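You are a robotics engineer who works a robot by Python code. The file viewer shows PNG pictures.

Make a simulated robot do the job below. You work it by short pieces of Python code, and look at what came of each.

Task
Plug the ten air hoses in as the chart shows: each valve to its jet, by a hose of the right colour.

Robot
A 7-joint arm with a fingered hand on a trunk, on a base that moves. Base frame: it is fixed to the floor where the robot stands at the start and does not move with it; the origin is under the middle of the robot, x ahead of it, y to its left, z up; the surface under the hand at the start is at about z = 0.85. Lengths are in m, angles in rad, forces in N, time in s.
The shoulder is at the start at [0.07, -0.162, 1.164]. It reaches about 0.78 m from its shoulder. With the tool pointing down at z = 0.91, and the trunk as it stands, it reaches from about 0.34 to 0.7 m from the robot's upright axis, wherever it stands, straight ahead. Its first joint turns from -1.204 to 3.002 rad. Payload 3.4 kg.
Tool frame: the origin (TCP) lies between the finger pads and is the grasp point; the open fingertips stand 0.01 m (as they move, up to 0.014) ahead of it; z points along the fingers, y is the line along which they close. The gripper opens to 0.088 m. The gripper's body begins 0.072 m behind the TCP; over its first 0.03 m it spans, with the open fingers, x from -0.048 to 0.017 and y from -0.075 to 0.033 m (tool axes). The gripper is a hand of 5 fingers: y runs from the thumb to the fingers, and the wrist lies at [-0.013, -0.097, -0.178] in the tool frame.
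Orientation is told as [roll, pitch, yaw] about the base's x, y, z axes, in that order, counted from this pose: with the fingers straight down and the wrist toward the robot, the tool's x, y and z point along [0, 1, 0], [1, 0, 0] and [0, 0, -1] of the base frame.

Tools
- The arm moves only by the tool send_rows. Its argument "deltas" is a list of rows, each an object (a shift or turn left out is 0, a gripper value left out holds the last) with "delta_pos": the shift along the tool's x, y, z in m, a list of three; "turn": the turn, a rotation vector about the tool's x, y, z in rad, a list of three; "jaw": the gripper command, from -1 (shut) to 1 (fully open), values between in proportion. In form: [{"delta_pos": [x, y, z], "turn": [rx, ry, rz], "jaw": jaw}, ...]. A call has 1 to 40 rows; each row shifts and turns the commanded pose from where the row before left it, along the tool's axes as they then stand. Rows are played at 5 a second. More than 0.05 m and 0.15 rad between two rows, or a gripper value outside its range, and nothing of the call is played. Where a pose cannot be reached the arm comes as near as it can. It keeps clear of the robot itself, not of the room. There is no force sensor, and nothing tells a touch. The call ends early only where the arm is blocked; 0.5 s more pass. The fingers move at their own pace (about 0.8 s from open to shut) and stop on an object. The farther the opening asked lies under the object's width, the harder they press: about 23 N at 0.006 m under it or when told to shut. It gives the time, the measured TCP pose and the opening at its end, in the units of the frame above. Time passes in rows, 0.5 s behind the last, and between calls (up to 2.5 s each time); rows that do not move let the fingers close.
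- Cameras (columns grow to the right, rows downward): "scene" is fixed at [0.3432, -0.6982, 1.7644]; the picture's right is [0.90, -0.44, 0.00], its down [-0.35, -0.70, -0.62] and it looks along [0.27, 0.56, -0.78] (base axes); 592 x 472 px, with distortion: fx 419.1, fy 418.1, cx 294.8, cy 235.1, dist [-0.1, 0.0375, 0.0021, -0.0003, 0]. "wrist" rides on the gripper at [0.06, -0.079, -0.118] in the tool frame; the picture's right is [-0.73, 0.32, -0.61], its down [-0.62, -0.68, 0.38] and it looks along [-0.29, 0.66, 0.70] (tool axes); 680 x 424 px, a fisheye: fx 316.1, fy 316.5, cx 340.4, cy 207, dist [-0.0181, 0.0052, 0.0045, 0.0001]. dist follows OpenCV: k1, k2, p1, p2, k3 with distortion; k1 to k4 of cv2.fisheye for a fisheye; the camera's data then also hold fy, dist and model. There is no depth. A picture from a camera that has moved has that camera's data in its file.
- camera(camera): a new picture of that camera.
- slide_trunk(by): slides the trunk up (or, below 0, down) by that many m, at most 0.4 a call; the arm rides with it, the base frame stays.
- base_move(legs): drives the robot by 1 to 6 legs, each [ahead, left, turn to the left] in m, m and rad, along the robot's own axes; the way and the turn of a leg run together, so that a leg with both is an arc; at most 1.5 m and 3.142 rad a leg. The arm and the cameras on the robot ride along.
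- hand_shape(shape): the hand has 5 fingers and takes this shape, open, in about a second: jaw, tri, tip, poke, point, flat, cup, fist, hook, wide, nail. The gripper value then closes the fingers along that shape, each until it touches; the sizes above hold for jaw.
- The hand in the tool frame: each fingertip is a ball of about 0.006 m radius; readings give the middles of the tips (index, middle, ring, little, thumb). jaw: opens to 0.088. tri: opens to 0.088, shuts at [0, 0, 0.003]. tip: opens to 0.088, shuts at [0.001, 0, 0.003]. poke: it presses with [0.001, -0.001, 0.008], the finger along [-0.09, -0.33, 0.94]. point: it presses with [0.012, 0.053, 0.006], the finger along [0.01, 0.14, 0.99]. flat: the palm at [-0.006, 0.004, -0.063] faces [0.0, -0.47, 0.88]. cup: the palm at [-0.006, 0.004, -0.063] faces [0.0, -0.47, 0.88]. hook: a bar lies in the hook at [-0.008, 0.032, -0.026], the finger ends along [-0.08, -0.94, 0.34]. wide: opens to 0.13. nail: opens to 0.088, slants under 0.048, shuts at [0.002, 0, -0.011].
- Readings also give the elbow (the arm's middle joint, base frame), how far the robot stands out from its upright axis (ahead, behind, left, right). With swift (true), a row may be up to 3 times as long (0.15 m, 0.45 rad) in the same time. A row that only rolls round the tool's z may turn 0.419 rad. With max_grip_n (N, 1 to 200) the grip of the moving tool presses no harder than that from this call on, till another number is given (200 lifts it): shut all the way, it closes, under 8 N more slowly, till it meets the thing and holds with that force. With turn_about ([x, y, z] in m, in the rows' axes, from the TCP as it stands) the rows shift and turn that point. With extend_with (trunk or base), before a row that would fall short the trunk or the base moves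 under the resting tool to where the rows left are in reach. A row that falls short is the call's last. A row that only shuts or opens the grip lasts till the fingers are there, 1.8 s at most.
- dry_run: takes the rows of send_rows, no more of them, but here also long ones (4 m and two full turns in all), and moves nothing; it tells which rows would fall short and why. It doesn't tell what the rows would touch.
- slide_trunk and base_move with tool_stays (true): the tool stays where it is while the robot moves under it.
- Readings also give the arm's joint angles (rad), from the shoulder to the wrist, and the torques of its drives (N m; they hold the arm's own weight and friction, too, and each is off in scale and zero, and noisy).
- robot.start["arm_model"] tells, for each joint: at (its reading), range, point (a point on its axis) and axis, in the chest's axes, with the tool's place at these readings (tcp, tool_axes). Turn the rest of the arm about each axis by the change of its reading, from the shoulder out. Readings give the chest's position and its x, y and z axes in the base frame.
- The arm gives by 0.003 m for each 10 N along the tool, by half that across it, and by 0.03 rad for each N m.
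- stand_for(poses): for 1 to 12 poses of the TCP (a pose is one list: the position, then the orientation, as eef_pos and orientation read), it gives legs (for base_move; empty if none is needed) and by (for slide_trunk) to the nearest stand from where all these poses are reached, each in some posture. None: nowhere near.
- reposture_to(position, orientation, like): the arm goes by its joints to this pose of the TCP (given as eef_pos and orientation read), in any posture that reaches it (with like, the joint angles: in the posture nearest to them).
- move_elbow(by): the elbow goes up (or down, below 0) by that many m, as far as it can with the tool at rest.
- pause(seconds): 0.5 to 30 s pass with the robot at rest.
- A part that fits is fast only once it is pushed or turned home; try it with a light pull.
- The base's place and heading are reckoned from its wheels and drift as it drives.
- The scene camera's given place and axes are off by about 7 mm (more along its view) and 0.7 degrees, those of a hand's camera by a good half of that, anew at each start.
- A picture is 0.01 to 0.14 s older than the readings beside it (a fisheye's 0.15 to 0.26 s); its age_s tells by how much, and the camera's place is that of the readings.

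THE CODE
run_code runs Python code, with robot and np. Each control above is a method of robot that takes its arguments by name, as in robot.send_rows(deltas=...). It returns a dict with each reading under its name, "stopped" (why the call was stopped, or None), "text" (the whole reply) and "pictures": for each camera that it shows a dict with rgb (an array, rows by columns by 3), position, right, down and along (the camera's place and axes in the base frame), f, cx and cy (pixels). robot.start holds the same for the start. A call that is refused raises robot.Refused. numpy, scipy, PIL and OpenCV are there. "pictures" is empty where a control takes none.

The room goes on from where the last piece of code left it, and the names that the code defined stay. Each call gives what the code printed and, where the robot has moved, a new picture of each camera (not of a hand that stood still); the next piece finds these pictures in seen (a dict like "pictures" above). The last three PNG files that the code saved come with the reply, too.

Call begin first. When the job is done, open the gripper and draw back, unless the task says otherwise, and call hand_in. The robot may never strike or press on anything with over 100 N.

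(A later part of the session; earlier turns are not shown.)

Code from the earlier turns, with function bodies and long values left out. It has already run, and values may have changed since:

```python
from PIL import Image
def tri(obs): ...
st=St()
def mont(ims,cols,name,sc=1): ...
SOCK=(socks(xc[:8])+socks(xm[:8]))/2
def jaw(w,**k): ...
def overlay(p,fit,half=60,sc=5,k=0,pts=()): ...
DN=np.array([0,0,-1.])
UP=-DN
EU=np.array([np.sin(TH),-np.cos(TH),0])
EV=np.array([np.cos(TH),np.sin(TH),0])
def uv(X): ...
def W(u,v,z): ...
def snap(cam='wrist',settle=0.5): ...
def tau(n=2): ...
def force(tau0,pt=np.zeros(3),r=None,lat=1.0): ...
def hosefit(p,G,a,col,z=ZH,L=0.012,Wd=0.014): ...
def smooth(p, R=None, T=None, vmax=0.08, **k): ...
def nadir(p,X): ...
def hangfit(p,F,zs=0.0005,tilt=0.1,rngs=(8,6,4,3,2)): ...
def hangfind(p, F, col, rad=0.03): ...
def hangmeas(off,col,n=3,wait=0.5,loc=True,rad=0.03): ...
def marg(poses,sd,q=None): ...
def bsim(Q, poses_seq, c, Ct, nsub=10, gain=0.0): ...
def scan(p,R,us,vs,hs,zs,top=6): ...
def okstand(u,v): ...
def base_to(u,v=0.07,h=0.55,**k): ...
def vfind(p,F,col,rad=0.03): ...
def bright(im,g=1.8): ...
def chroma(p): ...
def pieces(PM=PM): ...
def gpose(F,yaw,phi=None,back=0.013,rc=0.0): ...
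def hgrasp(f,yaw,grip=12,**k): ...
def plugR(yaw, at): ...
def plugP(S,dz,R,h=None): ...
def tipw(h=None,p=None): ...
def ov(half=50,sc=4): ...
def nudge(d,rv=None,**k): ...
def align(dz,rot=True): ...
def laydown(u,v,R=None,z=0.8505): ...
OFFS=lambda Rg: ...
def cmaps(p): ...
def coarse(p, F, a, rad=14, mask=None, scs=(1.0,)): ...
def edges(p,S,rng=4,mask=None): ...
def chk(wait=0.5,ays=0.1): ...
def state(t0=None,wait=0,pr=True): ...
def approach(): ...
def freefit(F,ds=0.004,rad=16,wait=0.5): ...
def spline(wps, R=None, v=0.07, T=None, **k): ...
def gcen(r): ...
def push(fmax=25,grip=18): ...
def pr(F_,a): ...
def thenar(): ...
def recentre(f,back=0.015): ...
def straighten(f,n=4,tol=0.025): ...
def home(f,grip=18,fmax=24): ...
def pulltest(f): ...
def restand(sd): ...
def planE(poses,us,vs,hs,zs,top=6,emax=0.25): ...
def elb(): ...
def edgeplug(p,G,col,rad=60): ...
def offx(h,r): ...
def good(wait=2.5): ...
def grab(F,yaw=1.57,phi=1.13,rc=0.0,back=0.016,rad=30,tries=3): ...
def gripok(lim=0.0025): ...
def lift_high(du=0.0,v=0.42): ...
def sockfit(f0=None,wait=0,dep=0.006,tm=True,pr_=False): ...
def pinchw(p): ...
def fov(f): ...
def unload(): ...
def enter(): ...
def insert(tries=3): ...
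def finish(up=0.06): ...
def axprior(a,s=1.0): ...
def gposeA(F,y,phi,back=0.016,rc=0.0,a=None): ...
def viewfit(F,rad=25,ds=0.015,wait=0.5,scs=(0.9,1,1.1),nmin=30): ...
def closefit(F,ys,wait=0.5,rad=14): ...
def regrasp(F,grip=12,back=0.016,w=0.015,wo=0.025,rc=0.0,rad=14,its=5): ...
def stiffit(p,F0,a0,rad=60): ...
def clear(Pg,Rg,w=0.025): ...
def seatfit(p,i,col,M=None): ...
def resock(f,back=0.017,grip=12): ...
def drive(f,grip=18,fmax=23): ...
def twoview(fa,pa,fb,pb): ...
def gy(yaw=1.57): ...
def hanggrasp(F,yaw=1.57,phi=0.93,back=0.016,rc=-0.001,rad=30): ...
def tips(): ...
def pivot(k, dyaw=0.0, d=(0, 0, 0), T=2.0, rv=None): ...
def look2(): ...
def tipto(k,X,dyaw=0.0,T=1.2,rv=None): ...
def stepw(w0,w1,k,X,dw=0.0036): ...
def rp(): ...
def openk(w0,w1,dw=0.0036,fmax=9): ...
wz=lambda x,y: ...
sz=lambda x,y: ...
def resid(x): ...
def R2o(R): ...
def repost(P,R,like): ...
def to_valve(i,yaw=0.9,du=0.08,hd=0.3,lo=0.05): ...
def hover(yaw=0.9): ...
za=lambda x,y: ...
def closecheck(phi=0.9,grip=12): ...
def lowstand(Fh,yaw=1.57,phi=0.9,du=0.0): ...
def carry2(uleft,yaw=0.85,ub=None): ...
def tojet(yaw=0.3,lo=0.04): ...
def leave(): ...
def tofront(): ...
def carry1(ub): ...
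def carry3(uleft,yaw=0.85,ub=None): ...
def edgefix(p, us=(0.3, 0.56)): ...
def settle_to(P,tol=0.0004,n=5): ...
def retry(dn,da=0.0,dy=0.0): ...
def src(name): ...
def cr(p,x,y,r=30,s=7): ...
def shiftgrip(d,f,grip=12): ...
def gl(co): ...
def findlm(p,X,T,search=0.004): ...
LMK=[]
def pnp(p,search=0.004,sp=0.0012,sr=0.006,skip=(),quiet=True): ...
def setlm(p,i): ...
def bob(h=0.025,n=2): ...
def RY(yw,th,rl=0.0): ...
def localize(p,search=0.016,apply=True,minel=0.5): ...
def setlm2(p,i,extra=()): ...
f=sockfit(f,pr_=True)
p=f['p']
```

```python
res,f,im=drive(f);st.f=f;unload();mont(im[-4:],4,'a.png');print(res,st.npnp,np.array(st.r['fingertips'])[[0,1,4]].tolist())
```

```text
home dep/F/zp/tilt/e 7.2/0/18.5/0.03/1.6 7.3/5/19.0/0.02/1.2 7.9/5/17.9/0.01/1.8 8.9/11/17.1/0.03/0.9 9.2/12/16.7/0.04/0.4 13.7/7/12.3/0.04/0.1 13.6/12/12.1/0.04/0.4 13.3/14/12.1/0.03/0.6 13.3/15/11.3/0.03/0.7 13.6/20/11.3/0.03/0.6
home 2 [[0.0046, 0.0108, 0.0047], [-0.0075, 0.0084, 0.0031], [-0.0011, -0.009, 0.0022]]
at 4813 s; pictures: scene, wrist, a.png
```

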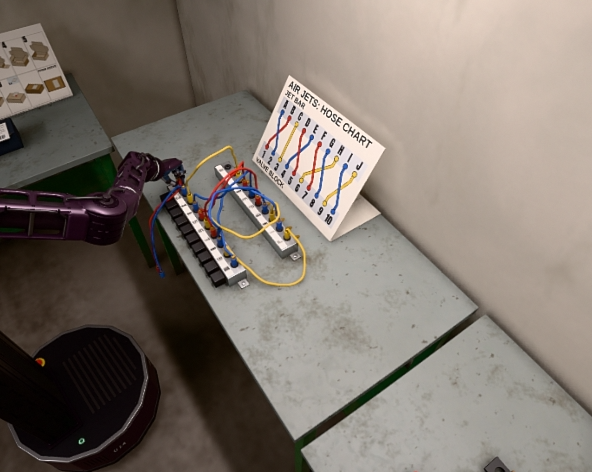

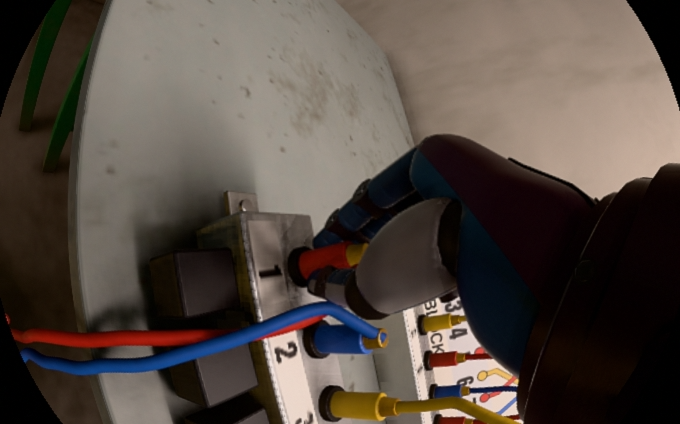

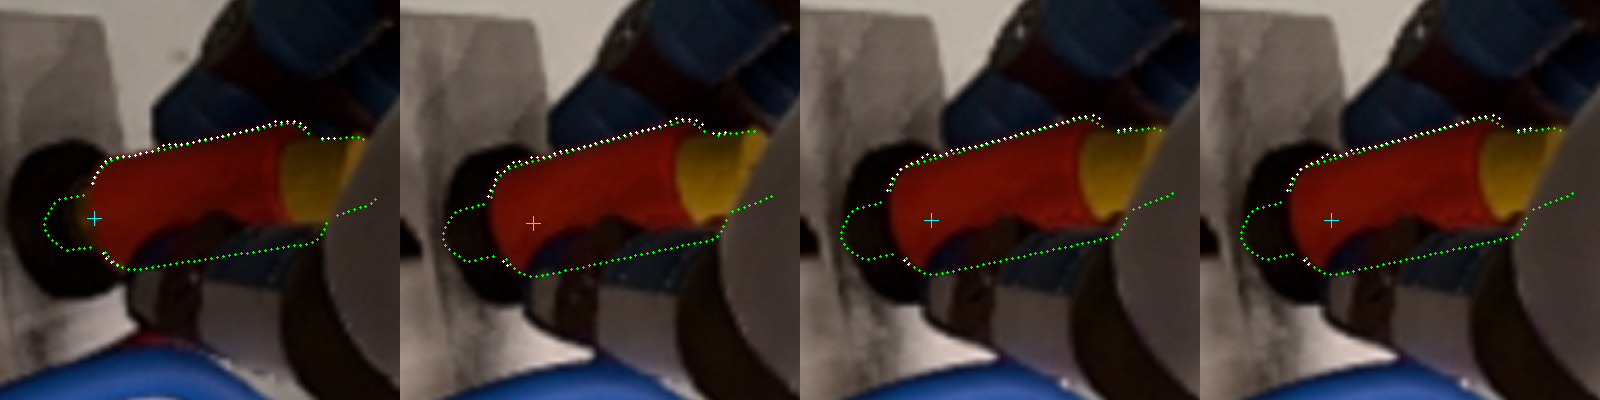

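```python
finish(0.04);LMK.clear()
spline([st.p-EU*0.025+UP*0.025-EV*0.005,st.p-EU*0.04+UP*0.09-EV*0.02],T=2.4);p1=snap(settle=0.5)
tofront();p=snap(settle=0.6);ps=snap('scene',0)
mont([bright(cr(ps,165,235,55,7),1.6),bright(cr(p,180,310,110,3),1.4),bright(cr(p1,210,320,100,4),1.4)],3,'a.png')
```

```text
pull -4.1 N, depth 13.7 -> 13.8
dep 13.1 axis [ 0.023 -0.049] n 53 0.3 tcp [-1.5 -1.9 30.9]
base u,v,h [-0.138 -0.199  0.303] stop None
at 4834 s; pictures: scene, wrist, b.png
```

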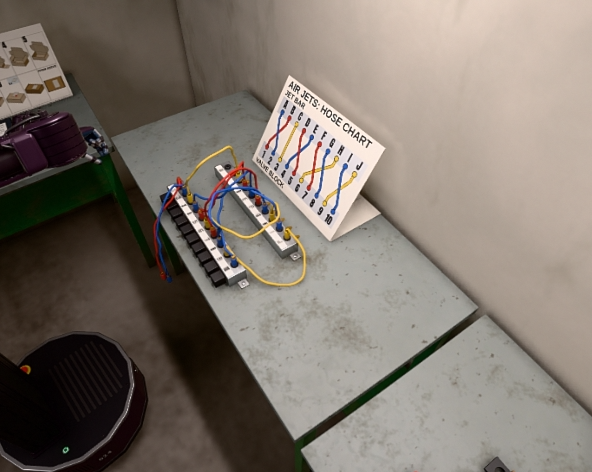

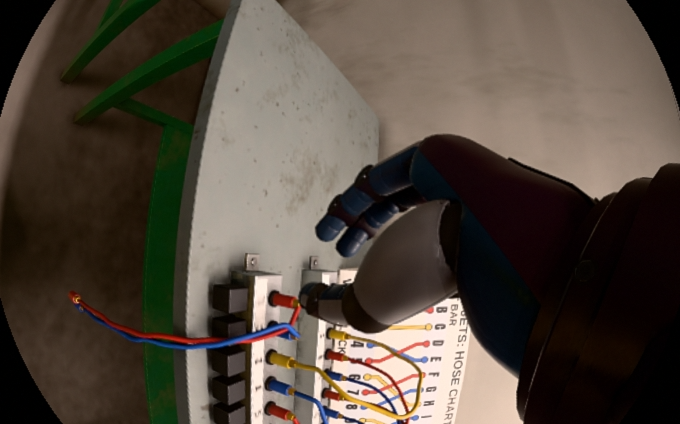

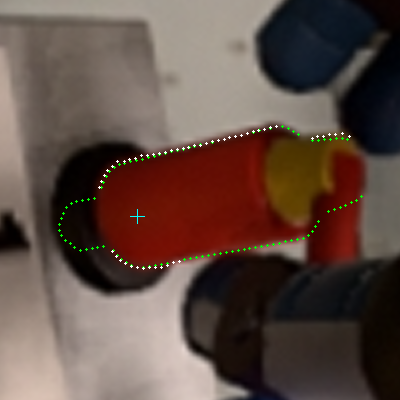

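```python
def rs(im,n=600): return np.array(Image.fromarray(im).resize((n,n),Image.BICUBIC))
mont([rs(bright(cr(ps,165,235,55,7),1.6)),rs(bright(cr(p,90,305,35,8),1.5)),rs(bright(cr(p,260,330,60,5),1.3))],3,'d.png')
for a_,b_ in (((75,298),(162,276)),((80,307),(168,278))):
    X,e=tri([(p,np.array(a_,float)),(ps,np.array(b_,float))]);print(uv(X),e)
```

```text
[-0.1423  0.2987  0.6043] [2.1162697034896896, 1.135767785450114]
[-0.1267  0.3111  0.5992] [0.9912585990189098, 0.5430855490280024]
at 4834 s; pictures: d.png
```

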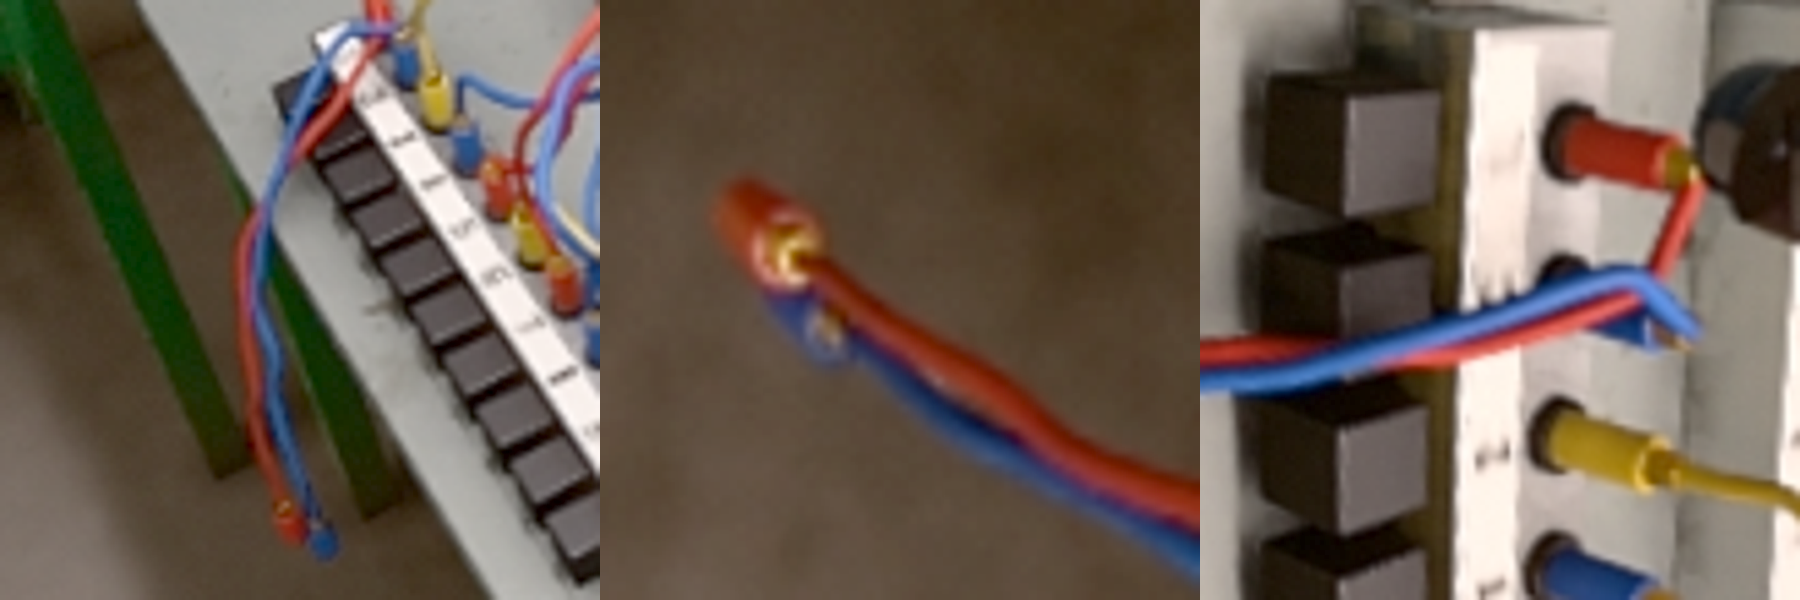

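```python
st.col='r';st.si=11;st.ax=DN.copy();st.axs=0.01;st.tol=0.0006
f=lowstand(W(-0.142,0.299,0.594),1.15,0.9,-0.04);print(st.r['joint angles'])
```

```text
base u,v,h [-0.139 -0.217  0.302] stop None
base u,v,h [-0.181 -0.273  0.144] stop None
[-0.1418  0.1894  0.7008] [0.121 0.067 0.993]
t 4846.1 uvz [-0.1432  0.228   0.7088] err [ 0.4  0.6 -0.7] w 0.0313 q [ 1.44  0.54 -2.18  1.95  0.04 -0.89  0.89]
[0.119 0.069 1.009]
view [-0.1441  0.3072  0.5879] axis [-0. -0. -1.] n 58 0.4 bias 0.18 sc 0.74
[1.435, 0.541, -2.18, 1.948, 0.042, -0.894, 0.892]
at 4847 s; pictures: scene, wrist, a.png
```

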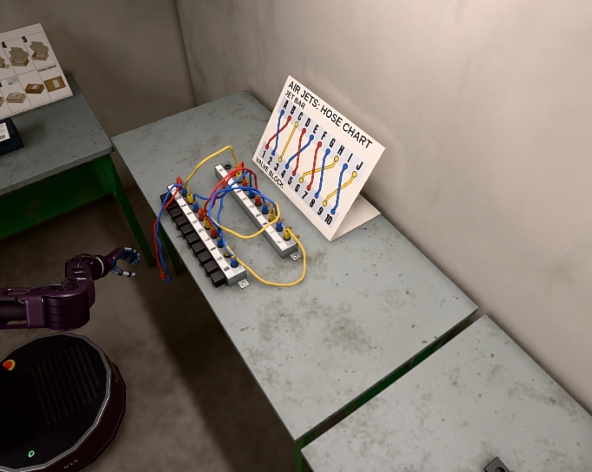

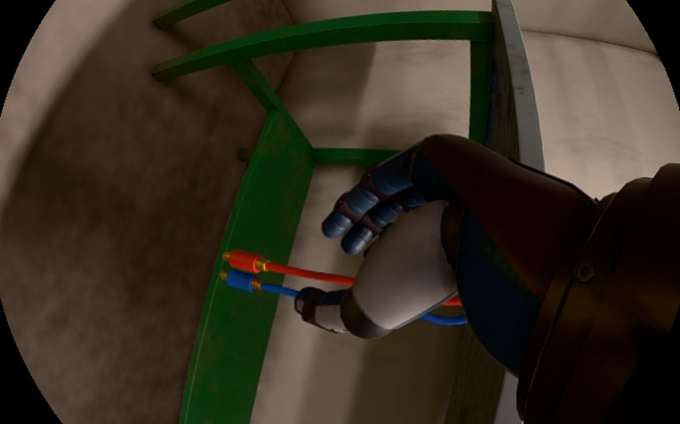

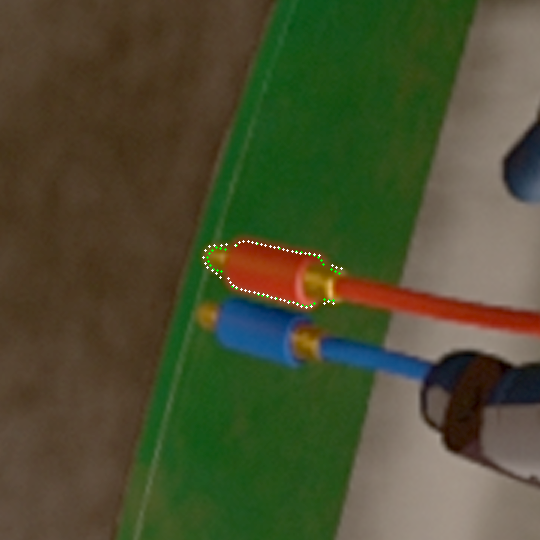

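```python
print(grab(f['F'],1.15,0.95,rc=0.0003,tries=1));print(st.r['fingertips'])
```

```text
view [-0.142   0.3012  0.5931] axis [ 0.   -0.01 -1.  ] n 95 0.28 bias 0.22 sc 0.99
view [-0.1441  0.3041  0.5902] axis [-0.01 -0.01 -1.  ] n 80 0.27 bias 0.26 sc 0.87
tri [-0.1427  0.3002  0.5933] [ 0.  0. -1.] clear 18
view [-0.142   0.2994  0.5928] axis [ 0. -0. -1.] n 61 0.3 bias 0.35 sc 0.74
narrow err across -2.8 along 0.4 phi 55 axis [ 0.05 -0.02 -1.  ] 75 0.5 0.34 0.68
   free y 1.1 81
narrow err across -0.2 along -0.1 phi 55 axis [ 0.03 -0.01 -1.  ] 71 0.54 0.41 0.71
inhand tip [15.2 -3.8 26.8] ay -0.172 phi 52.8 back 16.2 off [-1.1 -0.1  0.8] n 76 rms 0.32 w 0.0048
inhand tip [15.9 -3.1 26.8] ay -0.14 phi 52.7 back 16.7 off [-0.6 -0.   0.4] n 76 rms 0.41 w 0.0053
POOR off -1.3 -0.7 dy 2.3 w 0.0053
False
[[0.0065, 0.011, 0.0044], [-0.0101, 0.0087, 0.0035], [-0.0229, 0.0029, 0.0012], [-0.0367, 0.0049, -0.0094], [0.0, -0.01, 0.0031]]
at 4869 s; pictures: scene, wrist, b.png, a.png
```

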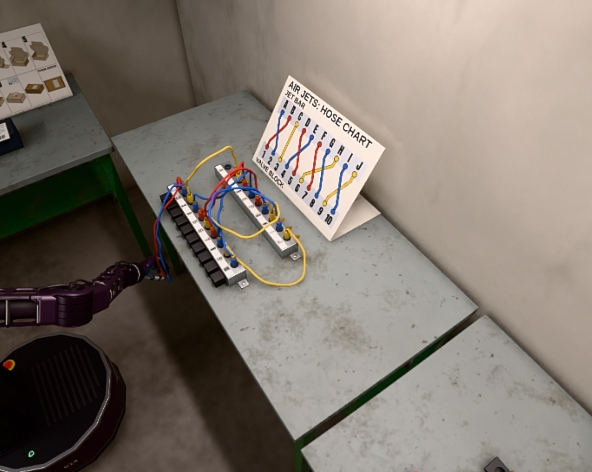

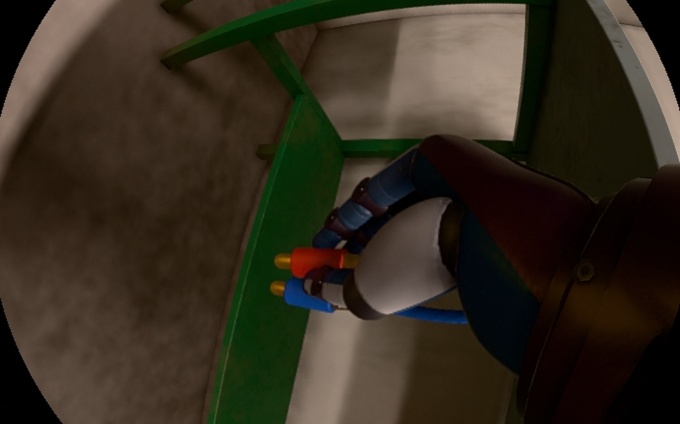

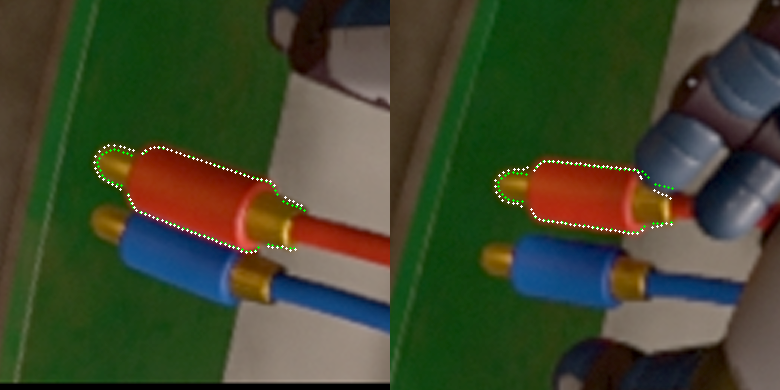

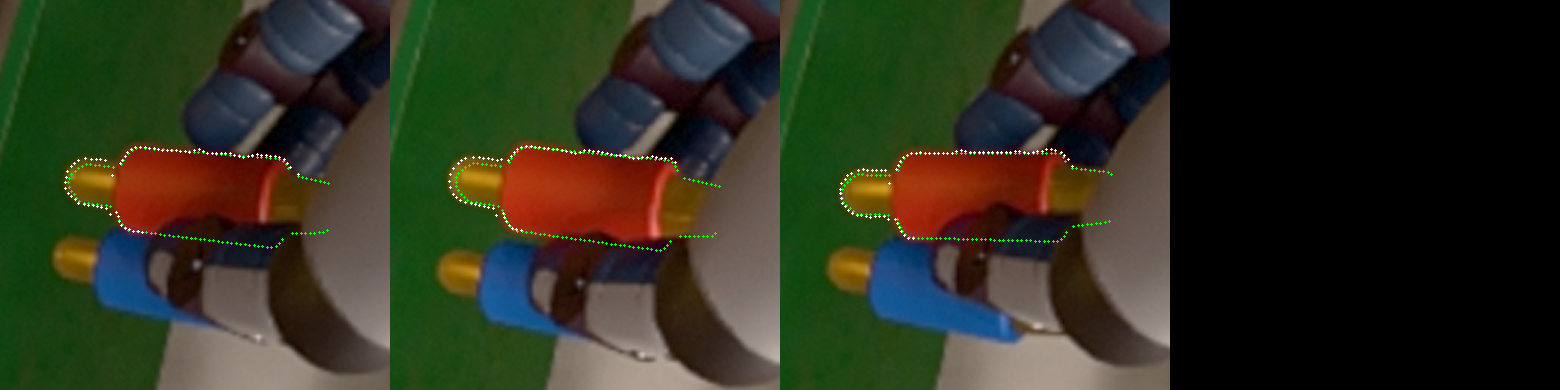

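```python
smooth(st.p-EU*0.07-EV*0.012+UP*0.012,T=2.4);good(1.5);print(np.array(st.r['fingertips'])[[0,1,4]].tolist())
ps=snap('scene',0);mont([rs(bright(cr(ps,165,225,55,7),1.6))],1,'d.png')
```

```text
inhand tip [15.2 -4.  26.3] ay -0.168 phi 54.2 back 16.4 off [-0.3 -0.   0.2] n 78 rms 0.52 w 0.0044
POOR off -1.2 -0.4 dy 2.5 w 0.0044
[[0.0057, 0.0112, 0.0053], [-0.0093, 0.0087, 0.0037], [-0.0002, -0.0101, 0.0018]]
at 4874 s; pictures: scene, wrist, d.png
```

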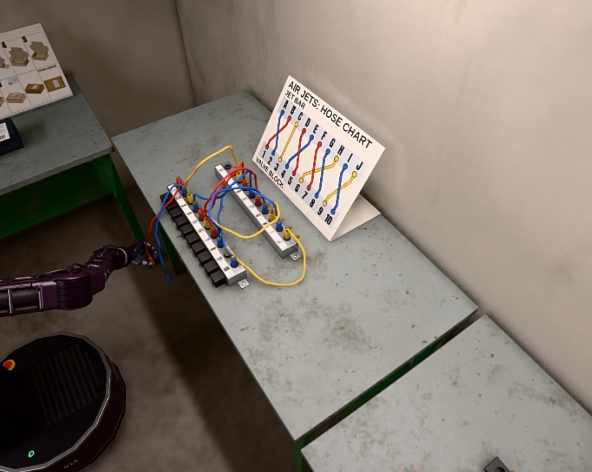

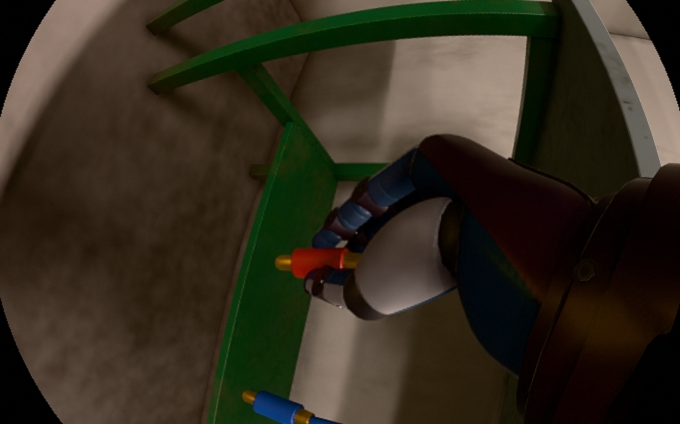

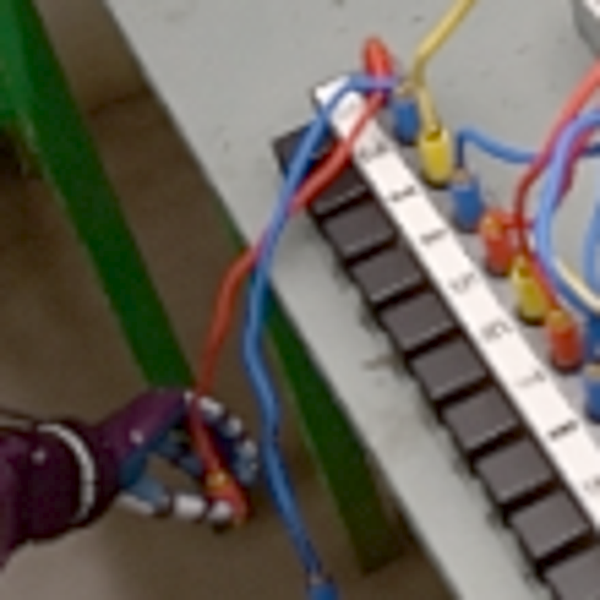

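```python
carry1(-0.20);s1=snap('scene',0);carry3(-0.29);print(np.array(st.r['fingertips'])[[0,1,4]].tolist())
ps=snap('scene',0);mont([rs(bright(cr(s,165,170,70,7),1.4)) for s in (s1,ps)],2,'d.png')
```

```text
inhand tip [11.9 -3.5 28.3] ay -0.122 phi 61.9 back 16.3 off [ 0.1 -0.1 -0.1] n 70 rms 0.29 w 0.004
inhand tip [13.7 -3.1 27.9] ay -0.123 phi 57.7 back 16.4 off [-0.7 -0.   0.4] n 71 rms 0.31 w 0.0041
base u,v,h [-0.198 -0.255  0.144] stop None
inhand tip [13.  -2.5 28.7] ay -0.101 phi 58.8 back 16.6 off [-1.1 -0.1  0.6] n 70 rms 0.32 w 0.0039
[-0.261   0.2794  1.0452]
inhand tip [11.7 -2.6 29.2] ay -0.092 phi 61.6 back 17.6 off [-0.6 -0.1  0.3] n 74 rms 0.27 w 0.0048
base u,v,h [-0.223 -0.08   0.22 ] stop None
[1.719, 0.346, -1.925, 2.04, 0.609, -1.283, 1.061] [-0.012  0.305  1.334]
inhand tip [11.5 -2.7 28.9] ay -0.098 phi 61.8 back 17.3 off [-0.5 -0.1  0.3] n 75 rms 0.31 w 0.0048
localize [10] [0.79] shift mm [0.0863 2.6942] rot 0.0 rms mm 0.0
[[0.0049, 0.0101, 0.0039], [-0.0096, 0.0085, 0.0028], [-0.0015, -0.0108, 0.002]]
at 4894 s; pictures: scene, wrist, d.png
```

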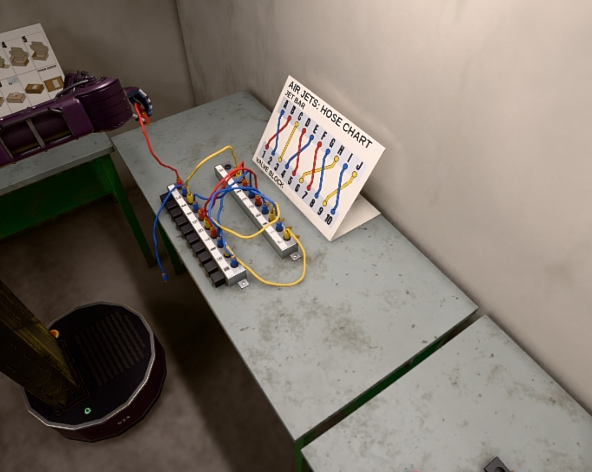

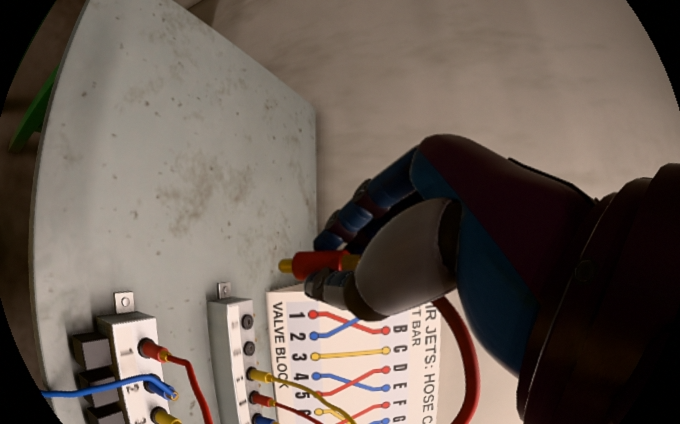

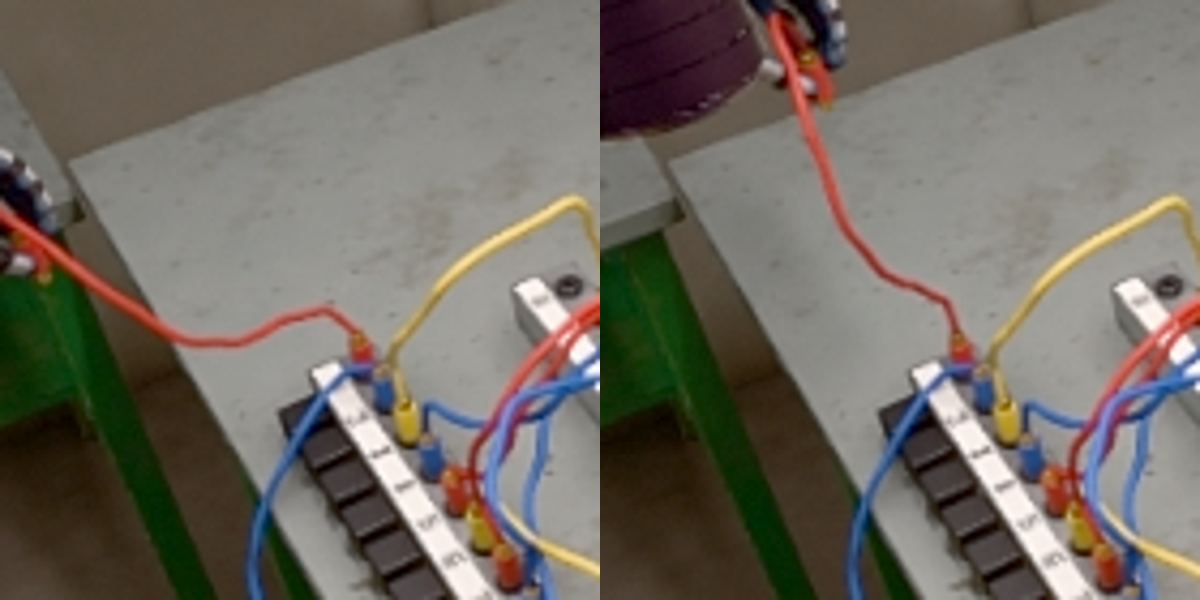

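```python
tojet(0.3);hover(0.3);state(wait=0.5);setlm2(st.hp,11);state();print(st.npnp);mont([ov(70,5)],1,'a.png')
```

```text
inhand tip [11.2 -3.3 29.2] ay -0.129 phi 62.7 back 17.4 off [-0.4 -0.1  0.2] n 74 rms 0.51 w 0.0039
localize [10, 11] [0.8, 0.88] shift mm [0.0402 0.169 ] rot 0.0006 rms mm 0.08
tip [-41.2  -1.5  50. ] a [ 0.03 -0.03] tt [11.2 -3.4 29.2] phi 63 F [0. 0. 0.] z 81.2 w 0.0039 n 76 0.58
[1.391, 0.141, -1.958, 0.934, 0.668, -0.942, 0.979] [-0.075  0.308  1.236] -0.4
pnp: none
tip [-0.6 -0.2 19.1] a [-0.    0.01] tt [11.1 -3.2 28.9] phi 63 F [0. 0. 0.] z 50.0 w 0.0033 n 74 0.41
[1.344, 0.243, -1.988, 0.983, 0.553, -0.86, 1.093] -0.1 [[0.0049, 0.0101, 0.0039], [-0.0098, 0.0091, 0.0038], [-0.0015, -0.0108, 0.002]]
pnp: none
tip [-0.7 -0.2 19.1] a [-0.    0.01] tt [11.2 -3.2 28.9] phi 63 F [0. 0. 0.] z 50.1 w 0.0033 n 74 0.38
socket 0.71 [0.63 0.57 0.  ]
labels 4
tip [-1.2 -0.6 19. ] a [-0.    0.01] tt [11.1 -3.1 28.9] phi 63 F [0. 0. 0.] z 50.0 w 0.0033 n 74 0.37
4
at 4904 s; pictures: scene, wrist, c.png, a.png
```

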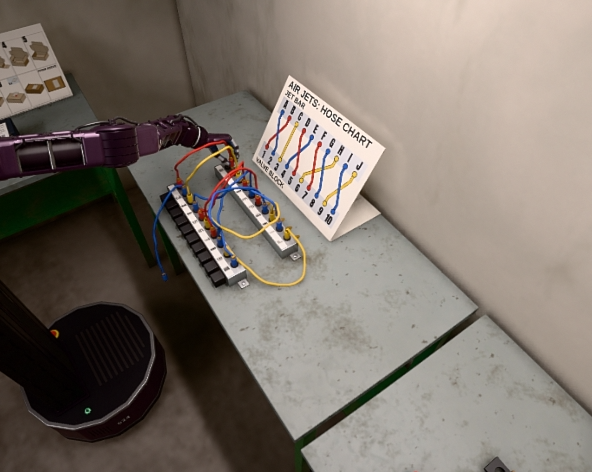

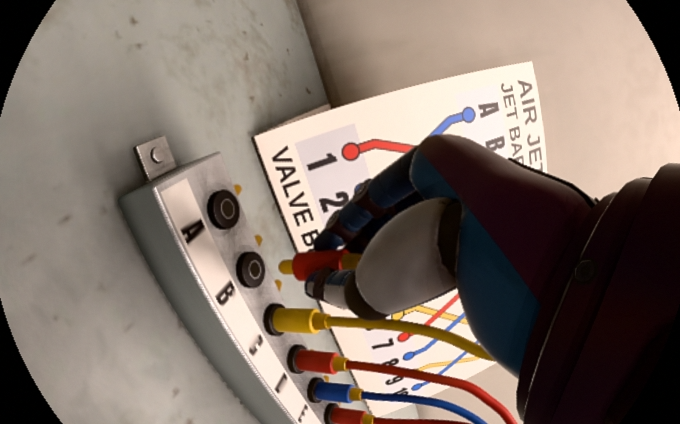

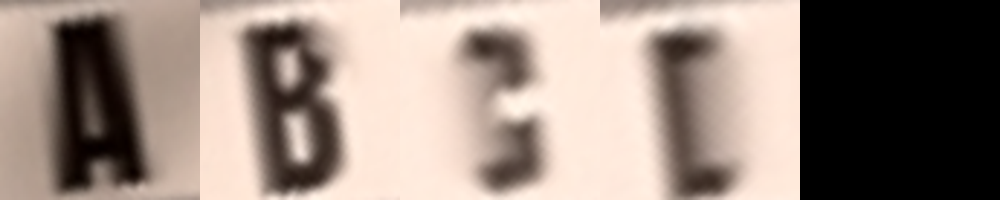

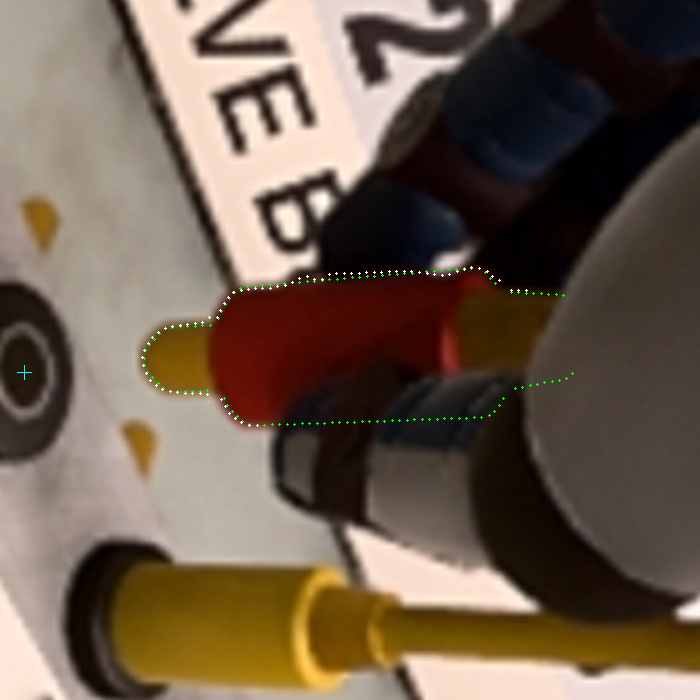

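```python
del LMK[2:]
ok=insert();print(ok,st.npnp,st.r['grip_width'],np.array(st.r['fingertips'])[[0,1,4]].tolist())
```

```text
tip [-0.3 -0.6  7.2] a [-0.01 -0.01] tt [11.5 -3.7 28.3] phi 62 F [0. 0. 0.] z 37.8 w 0.0041 n 71 0.49
tip [-0.6  0.4  2.8] a [-0.01 -0.01] tt [11.4 -3.4 28.7] phi 62 F [0. 0. 0.] z 33.7 w 0.0038 n 71 0.5
tip [0.7 0.2 3. ] a [-0.01 -0.02] tt [11.5 -3.5 28.6] phi 62 F [0. 0. 0.] z 33.8 w 0.0038 n 70 0.47
tip [-0.6  0.3  3.1] a [-0.   -0.01] tt [11.4 -3.4 28.8] phi 62 F [0. 0. 0.] z 34.0 w 0.0038 n 71 0.43
rim dep/dz/F -1.3/-1.6/0.8 0.3/-0.0/2.8 0.4/0.6/5.7 0.4/1.3/7.4 tip [ 1.5  1.7 -0.4]
tip [ 0.5  0.9 -0.3] a [0.05 0.03] tt [ 8.8 -2.2 28.6] phi 66 F [-1.5  0.1  4.6] z 29.1 w 0.0044 n 64 0.48
ray correction mm 0.7
tip [2.3 3.  2.8] a [0.05 0.05] tt [ 9.4 -1.2 30. ] phi 66 F [0. 0. 0.] z 33.7 w 0.006 n 65 0.41
tip [-1.5 -2.2  8.1] a [-0.01 -0.03] tt [10.7 -3.  28.6] phi 65 F [0. 0. 0.] z 38.7 w 0.0046 n 69 0.55
tip [-1.5 -1.7  3.6] a [-0.02 -0.03] tt [11.1 -3.4 28.2] phi 64 F [0. 0. 0.] z 34.0 w 0.0046 n 69 0.36
tip [1.5 1.6 2.4] a [0.01 0.02] tt [ 9.7 -2.6 29.5] phi 66 F [0. 0. 0.] z 33.3 w 0.0047 n 62 0.42
tip [0.9 0.6 2.3] a [0.01 0.02] tt [ 9.7 -2.5 29.6] phi 66 F [0. 0. 0.] z 33.3 w 0.0047 n 63 0.41
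rim dep/dz/F -2.1/-2.1/0.7 0.0/0.5/2.4 0.0/0.8/4.5 0.4/1.4/7.5 tip [ 2.2  2.5 -0.4]
tip [ 1.4  2.1 -0.2] a [0.06 0.03] tt [ 7.5 -2.1 29.3] phi 68 F [-0.  -0.4  3.4] z 29.5 w 0.0053 n 62 0.43
ray correction mm 0.8
tip [0.8 2.  3.6] a [0.01 0.01] tt [ 9.2 -1.9 30. ] phi 66 F [0. 0. 0.] z 34.7 w 0.005 n 62 0.37
tip [-0.2  0.6  6.5] a [0.01 0.01] tt [ 8.9 -1.7 30.2] phi 66 F [0. 0. 0.] z 37.7 w 0.005 n 65 0.41
tip [ 0.1 -0.7  3.5] a [-0.01  0.  ] tt [ 9.  -1.7 30.2] phi 66 F [0. 0. 0.] z 34.8 w 0.005 n 65 0.37
tip [-0.1 -1.   3.8] a [-0.01 -0.01] tt [ 9.2 -2.  30. ] phi 66 F [0. 0. 0.] z 35.0 w 0.005 n 63 0.41
tip [-0.4  0.5  2.7] a [-0.02 -0.01] tt [ 9.4 -2.1 29.9] phi 65 F [0. 0. 0.] z 33.9 w 0.005 n 63 0.3
in dep/dz/F -0.2/-0.3/-0.9 0.5/0.3/1.5 3.1/2.6/2.9 4.6/3.9/4.8 4.5/4.3/5.1 tip [ 0.7  0.7 -4.5]
slip dep/F/zp/tilt/e 5.4/5/23.2/0.08/0.3 5.2/4/21.6/0.02/0.3 5.3/5/21.1/0.01/2.3 5.2/8/20.9/0.01/1.4 5.4/10/20.5/0.02/1.3 5.7/12/20.2/0.02/1.0 4.9/15/21.2/0.02/0.9 4.8/18/21.0/0.04/1.3 4.6/19/20.4/0.02/1.5 4.8/22/19.5/0.02/1.4 -0.7/19/15.8/0.04/1.4 -6.2/21/14.4/0.02/1.8 -10.3/13/8.1/0.00/1.8
False 2 0.0037 [[0.0039, -0.0089, -0.0049], [-0.0083, 0.0096, 0.0038], [-0.0068, -0.0073, 0.0015]]
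at 4939 s; pictures: scene, wrist, a.png
```

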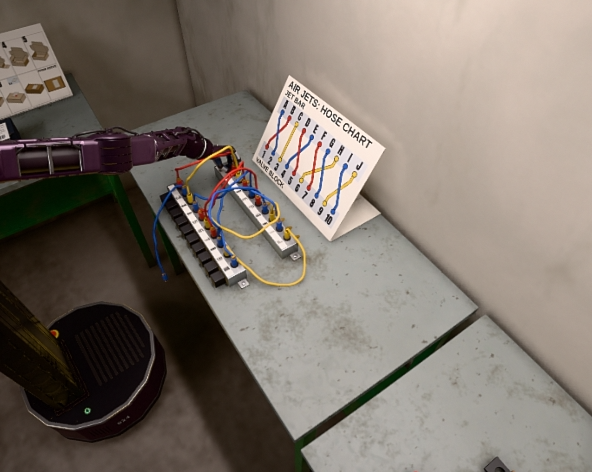

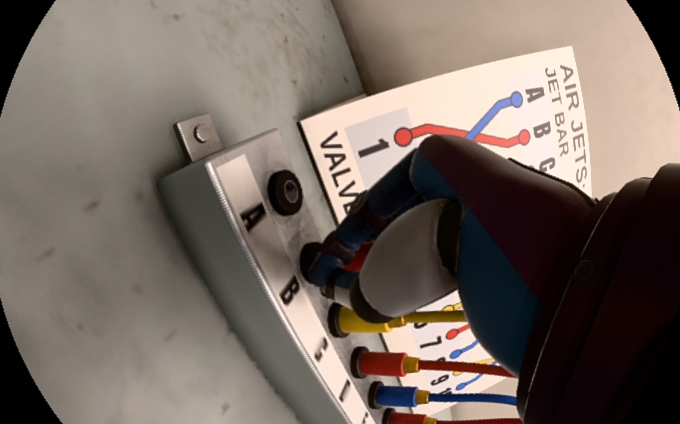

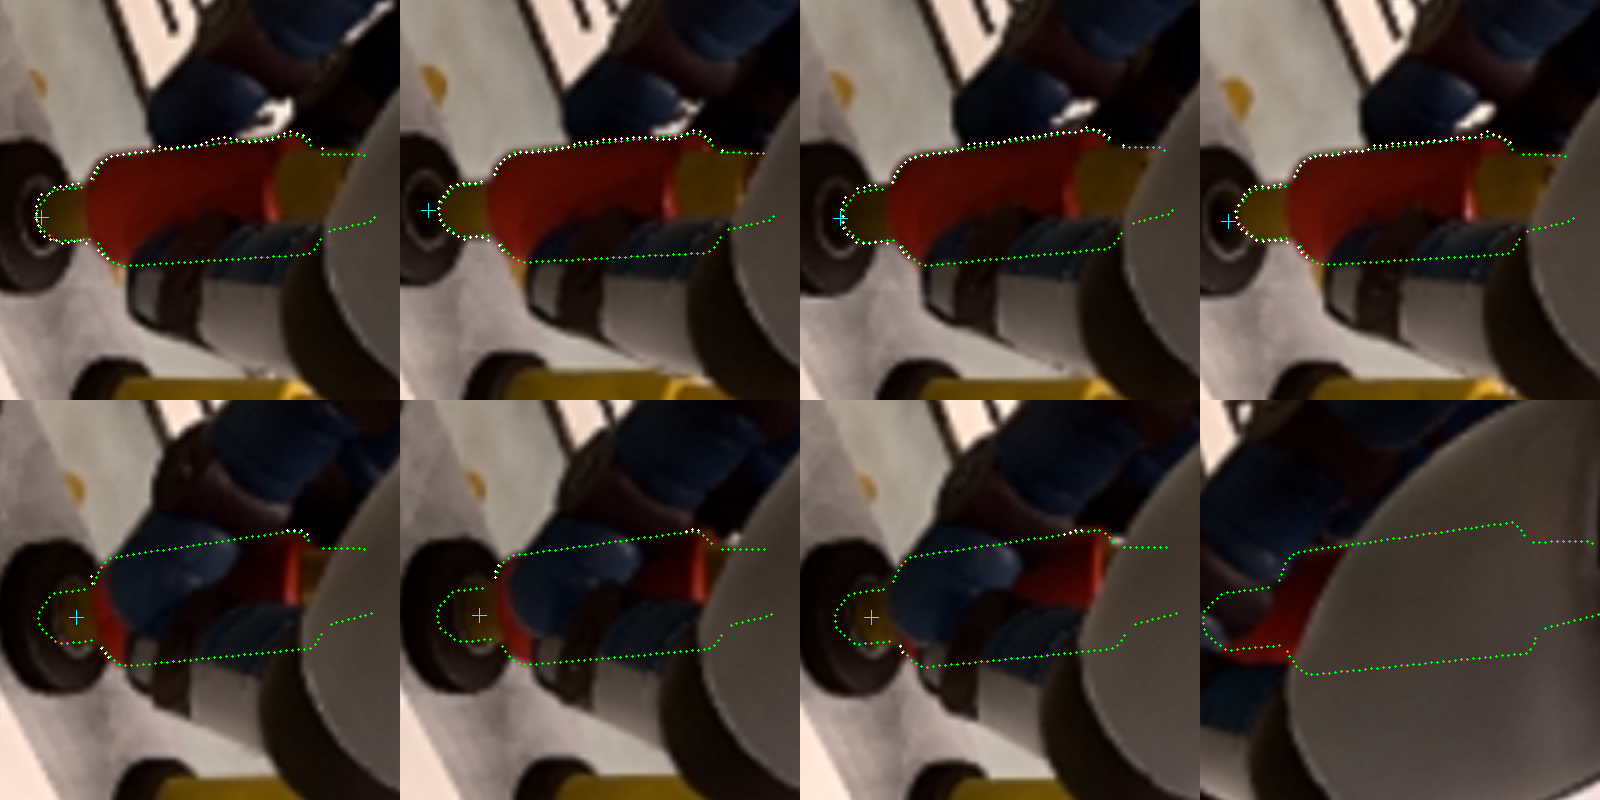

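```python
p=snap(settle=0.5);pnp(p,quiet=False);print(force(st.t0),uv(p['fp']-SOCK[11])*1000)
print([np.round(uv(p['fp']+p['fR']@np.array(t)-SOCK[11])*1000,1).tolist() for t in st.r['fingertips']])
ps=snap('scene',0)
mont([rs(bright(overlay(p,dict(F=SOCK[11]+UP*0.007,a=DN),70,5),2.0),700),rs(bright(cr(ps,222,165,35,10),1.5),700)],2,'d.png')
```

```text
pnp sockets 0 labels 2 [-1.1  0.3  0.6  0.2  0.5 -1.7] rms 0.06
[-11.8595   2.0052   1.2162] [-1.5879 -2.3571  7.3129]
[[-4.2, -12.7, 9.3], [4.4, 9.4, 8.2], [19.3, 0.8, 17.4], [25.3, 6.9, 30.4], [7.1, -7.5, 8.0]]
at 4940 s; pictures: scene, wrist, d.png
```

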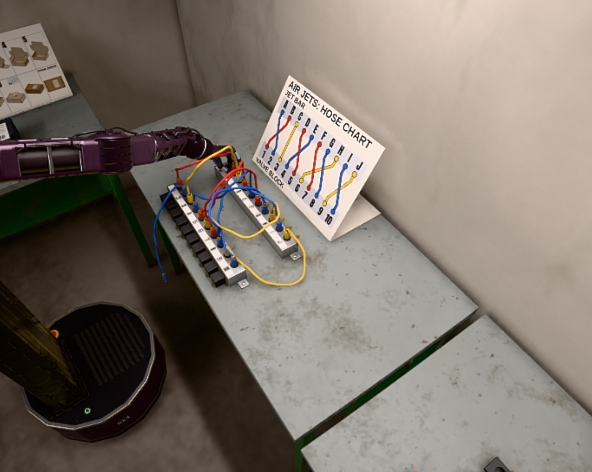

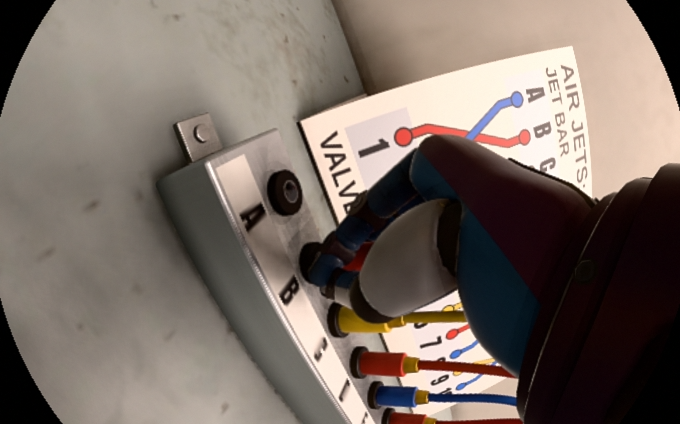

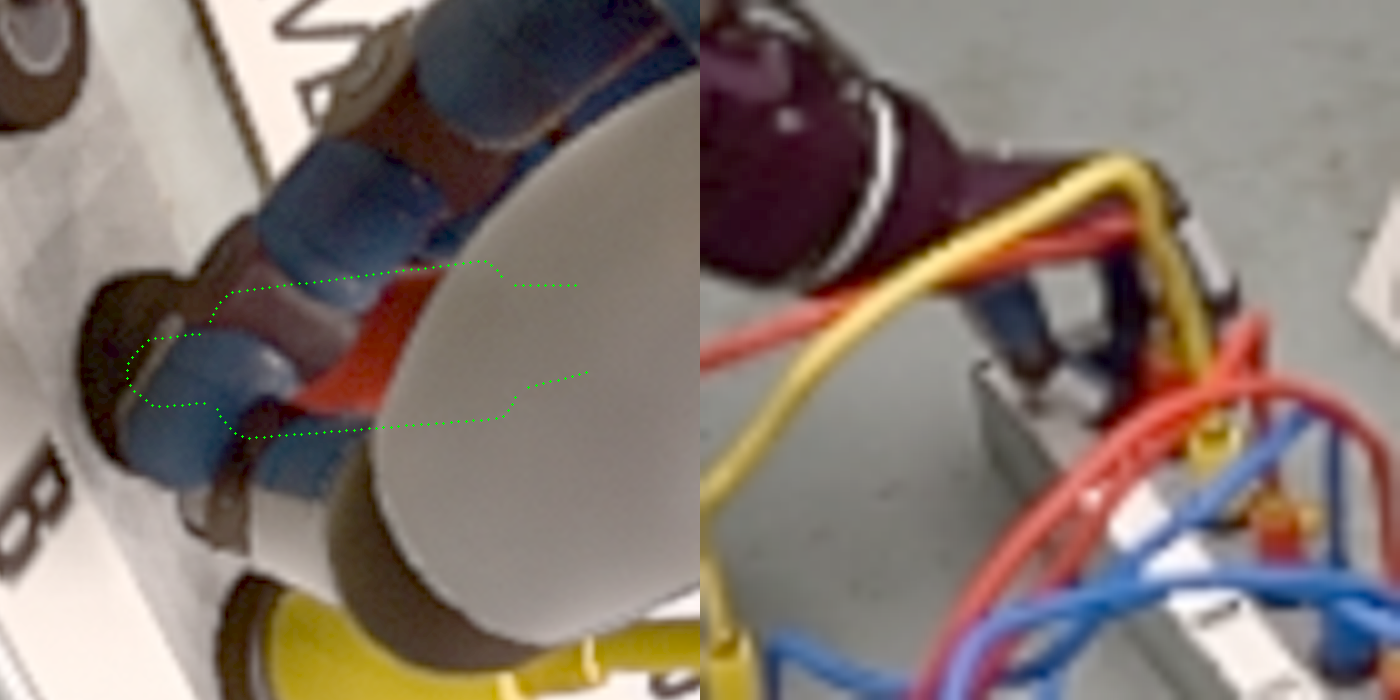

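```python
jaw(0.021,max_grip_n=12);st.nostem=True
f=sockfit(None,wait=0.8,dep=0.005,pr_=True);p=f['p'];print(force(st.t0),np.array(st.r['fingertips'])[[0,1,4]].tolist())
ps=snap('scene',0)
mont([rs(bright(overlay(p,f,70,5),2.0),700),rs(bright(cr(ps,222,165,35,10),1.5),700)],2,'d.png')
```

```text
dep 4.3 axis [-0.016  0.014] n 30 0.56 tcp [2.1 3.6 7.7]
[-1.9017  0.3524  6.8314] [[0.0056, 0.0163, 0.004], [-0.0104, 0.016, 0.0042], [-0.0007, -0.0175, 0.0034]]
at 4942 s; pictures: scene, wrist, d.png
```

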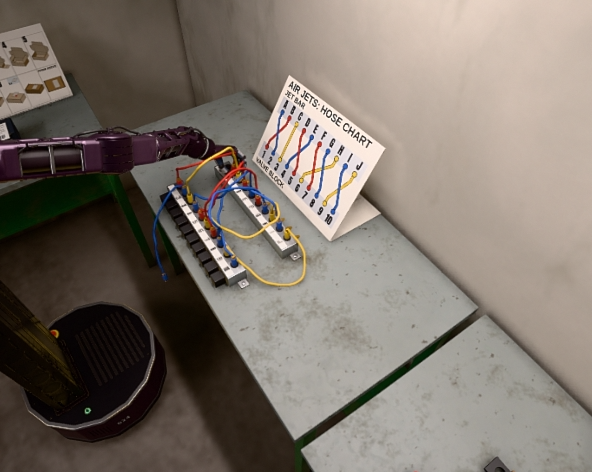

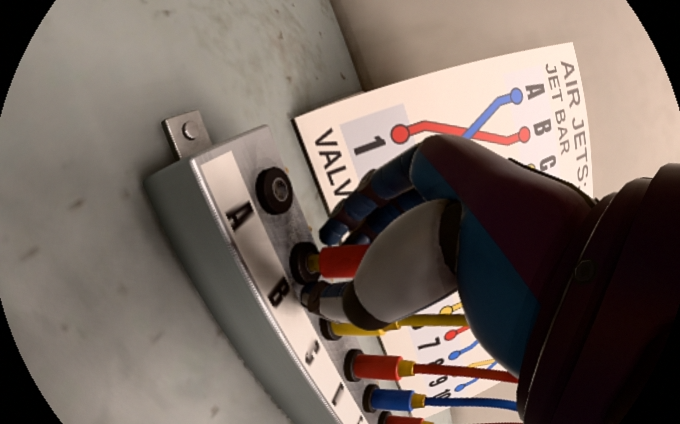

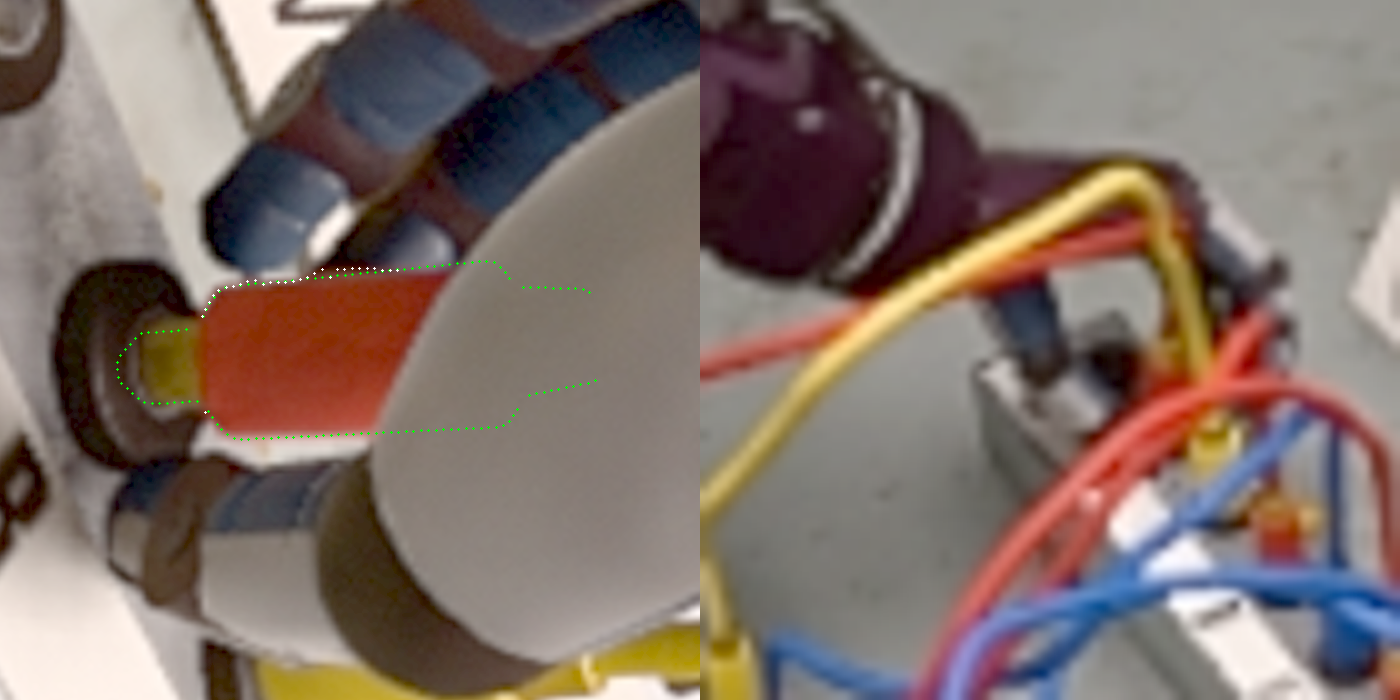

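```python
S=SOCK[11];tg=S+EU*(-0.0014)+EV*(-0.0008)+UP*0.0245
smooth(st.p+(tg-f['p']['fp'])*[0.8,0.8,1],T=1.6);f=sockfit(f,wait=0.5,pr_=True)
for k in range(3):
    d=tg-f['p']['fp']
    if np.linalg.norm(d[:2])<0.0007 or f['dep']<0.003: break
    nudge(d*0.7);f=sockfit(f,wait=0.5,pr_=True)
i0=bright(overlay(f['p'],f,70,5),1.6)
assert f['dep']>0.003 and f['n']>20
st.t0=tau();jaw(0.0,max_grip_n=12);st.offv=np.zeros(3);f=sockfit(f,pr_=True);print(np.array(st.r['fingertips'])[[0,1,4]].tolist(),uv(pinchw(f['p'])-S)*1000,st.yoff)
mont([i0,bright(overlay(f['p'],f,70,5),1.6)],2,'d.png')
```

```text
dep 4.5 axis [-0.027  0.005] n 42 0.37 tcp [-0.4  0.7 22. ]
dep 4.5 axis [-0.035  0.007] n 46 0.45 tcp [-0.7 -1.  24.2]
dep 4.5 axis [-0.033  0.003] n 44 0.31 tcp [-1.6 -0.3 24.5]
dep 4.8 axis [-0.023  0.011] n 45 0.54 tcp [-1.6 -0.3 24.4]
[[0.0054, 0.0084, 0.0036], [-0.0084, 0.009, 0.0042], [-0.0003, -0.0123, 0.0019]] [ 0.3313  0.336  22.1524] 0.0006372543501469027
at 4948 s; pictures: scene, wrist, d.png
```

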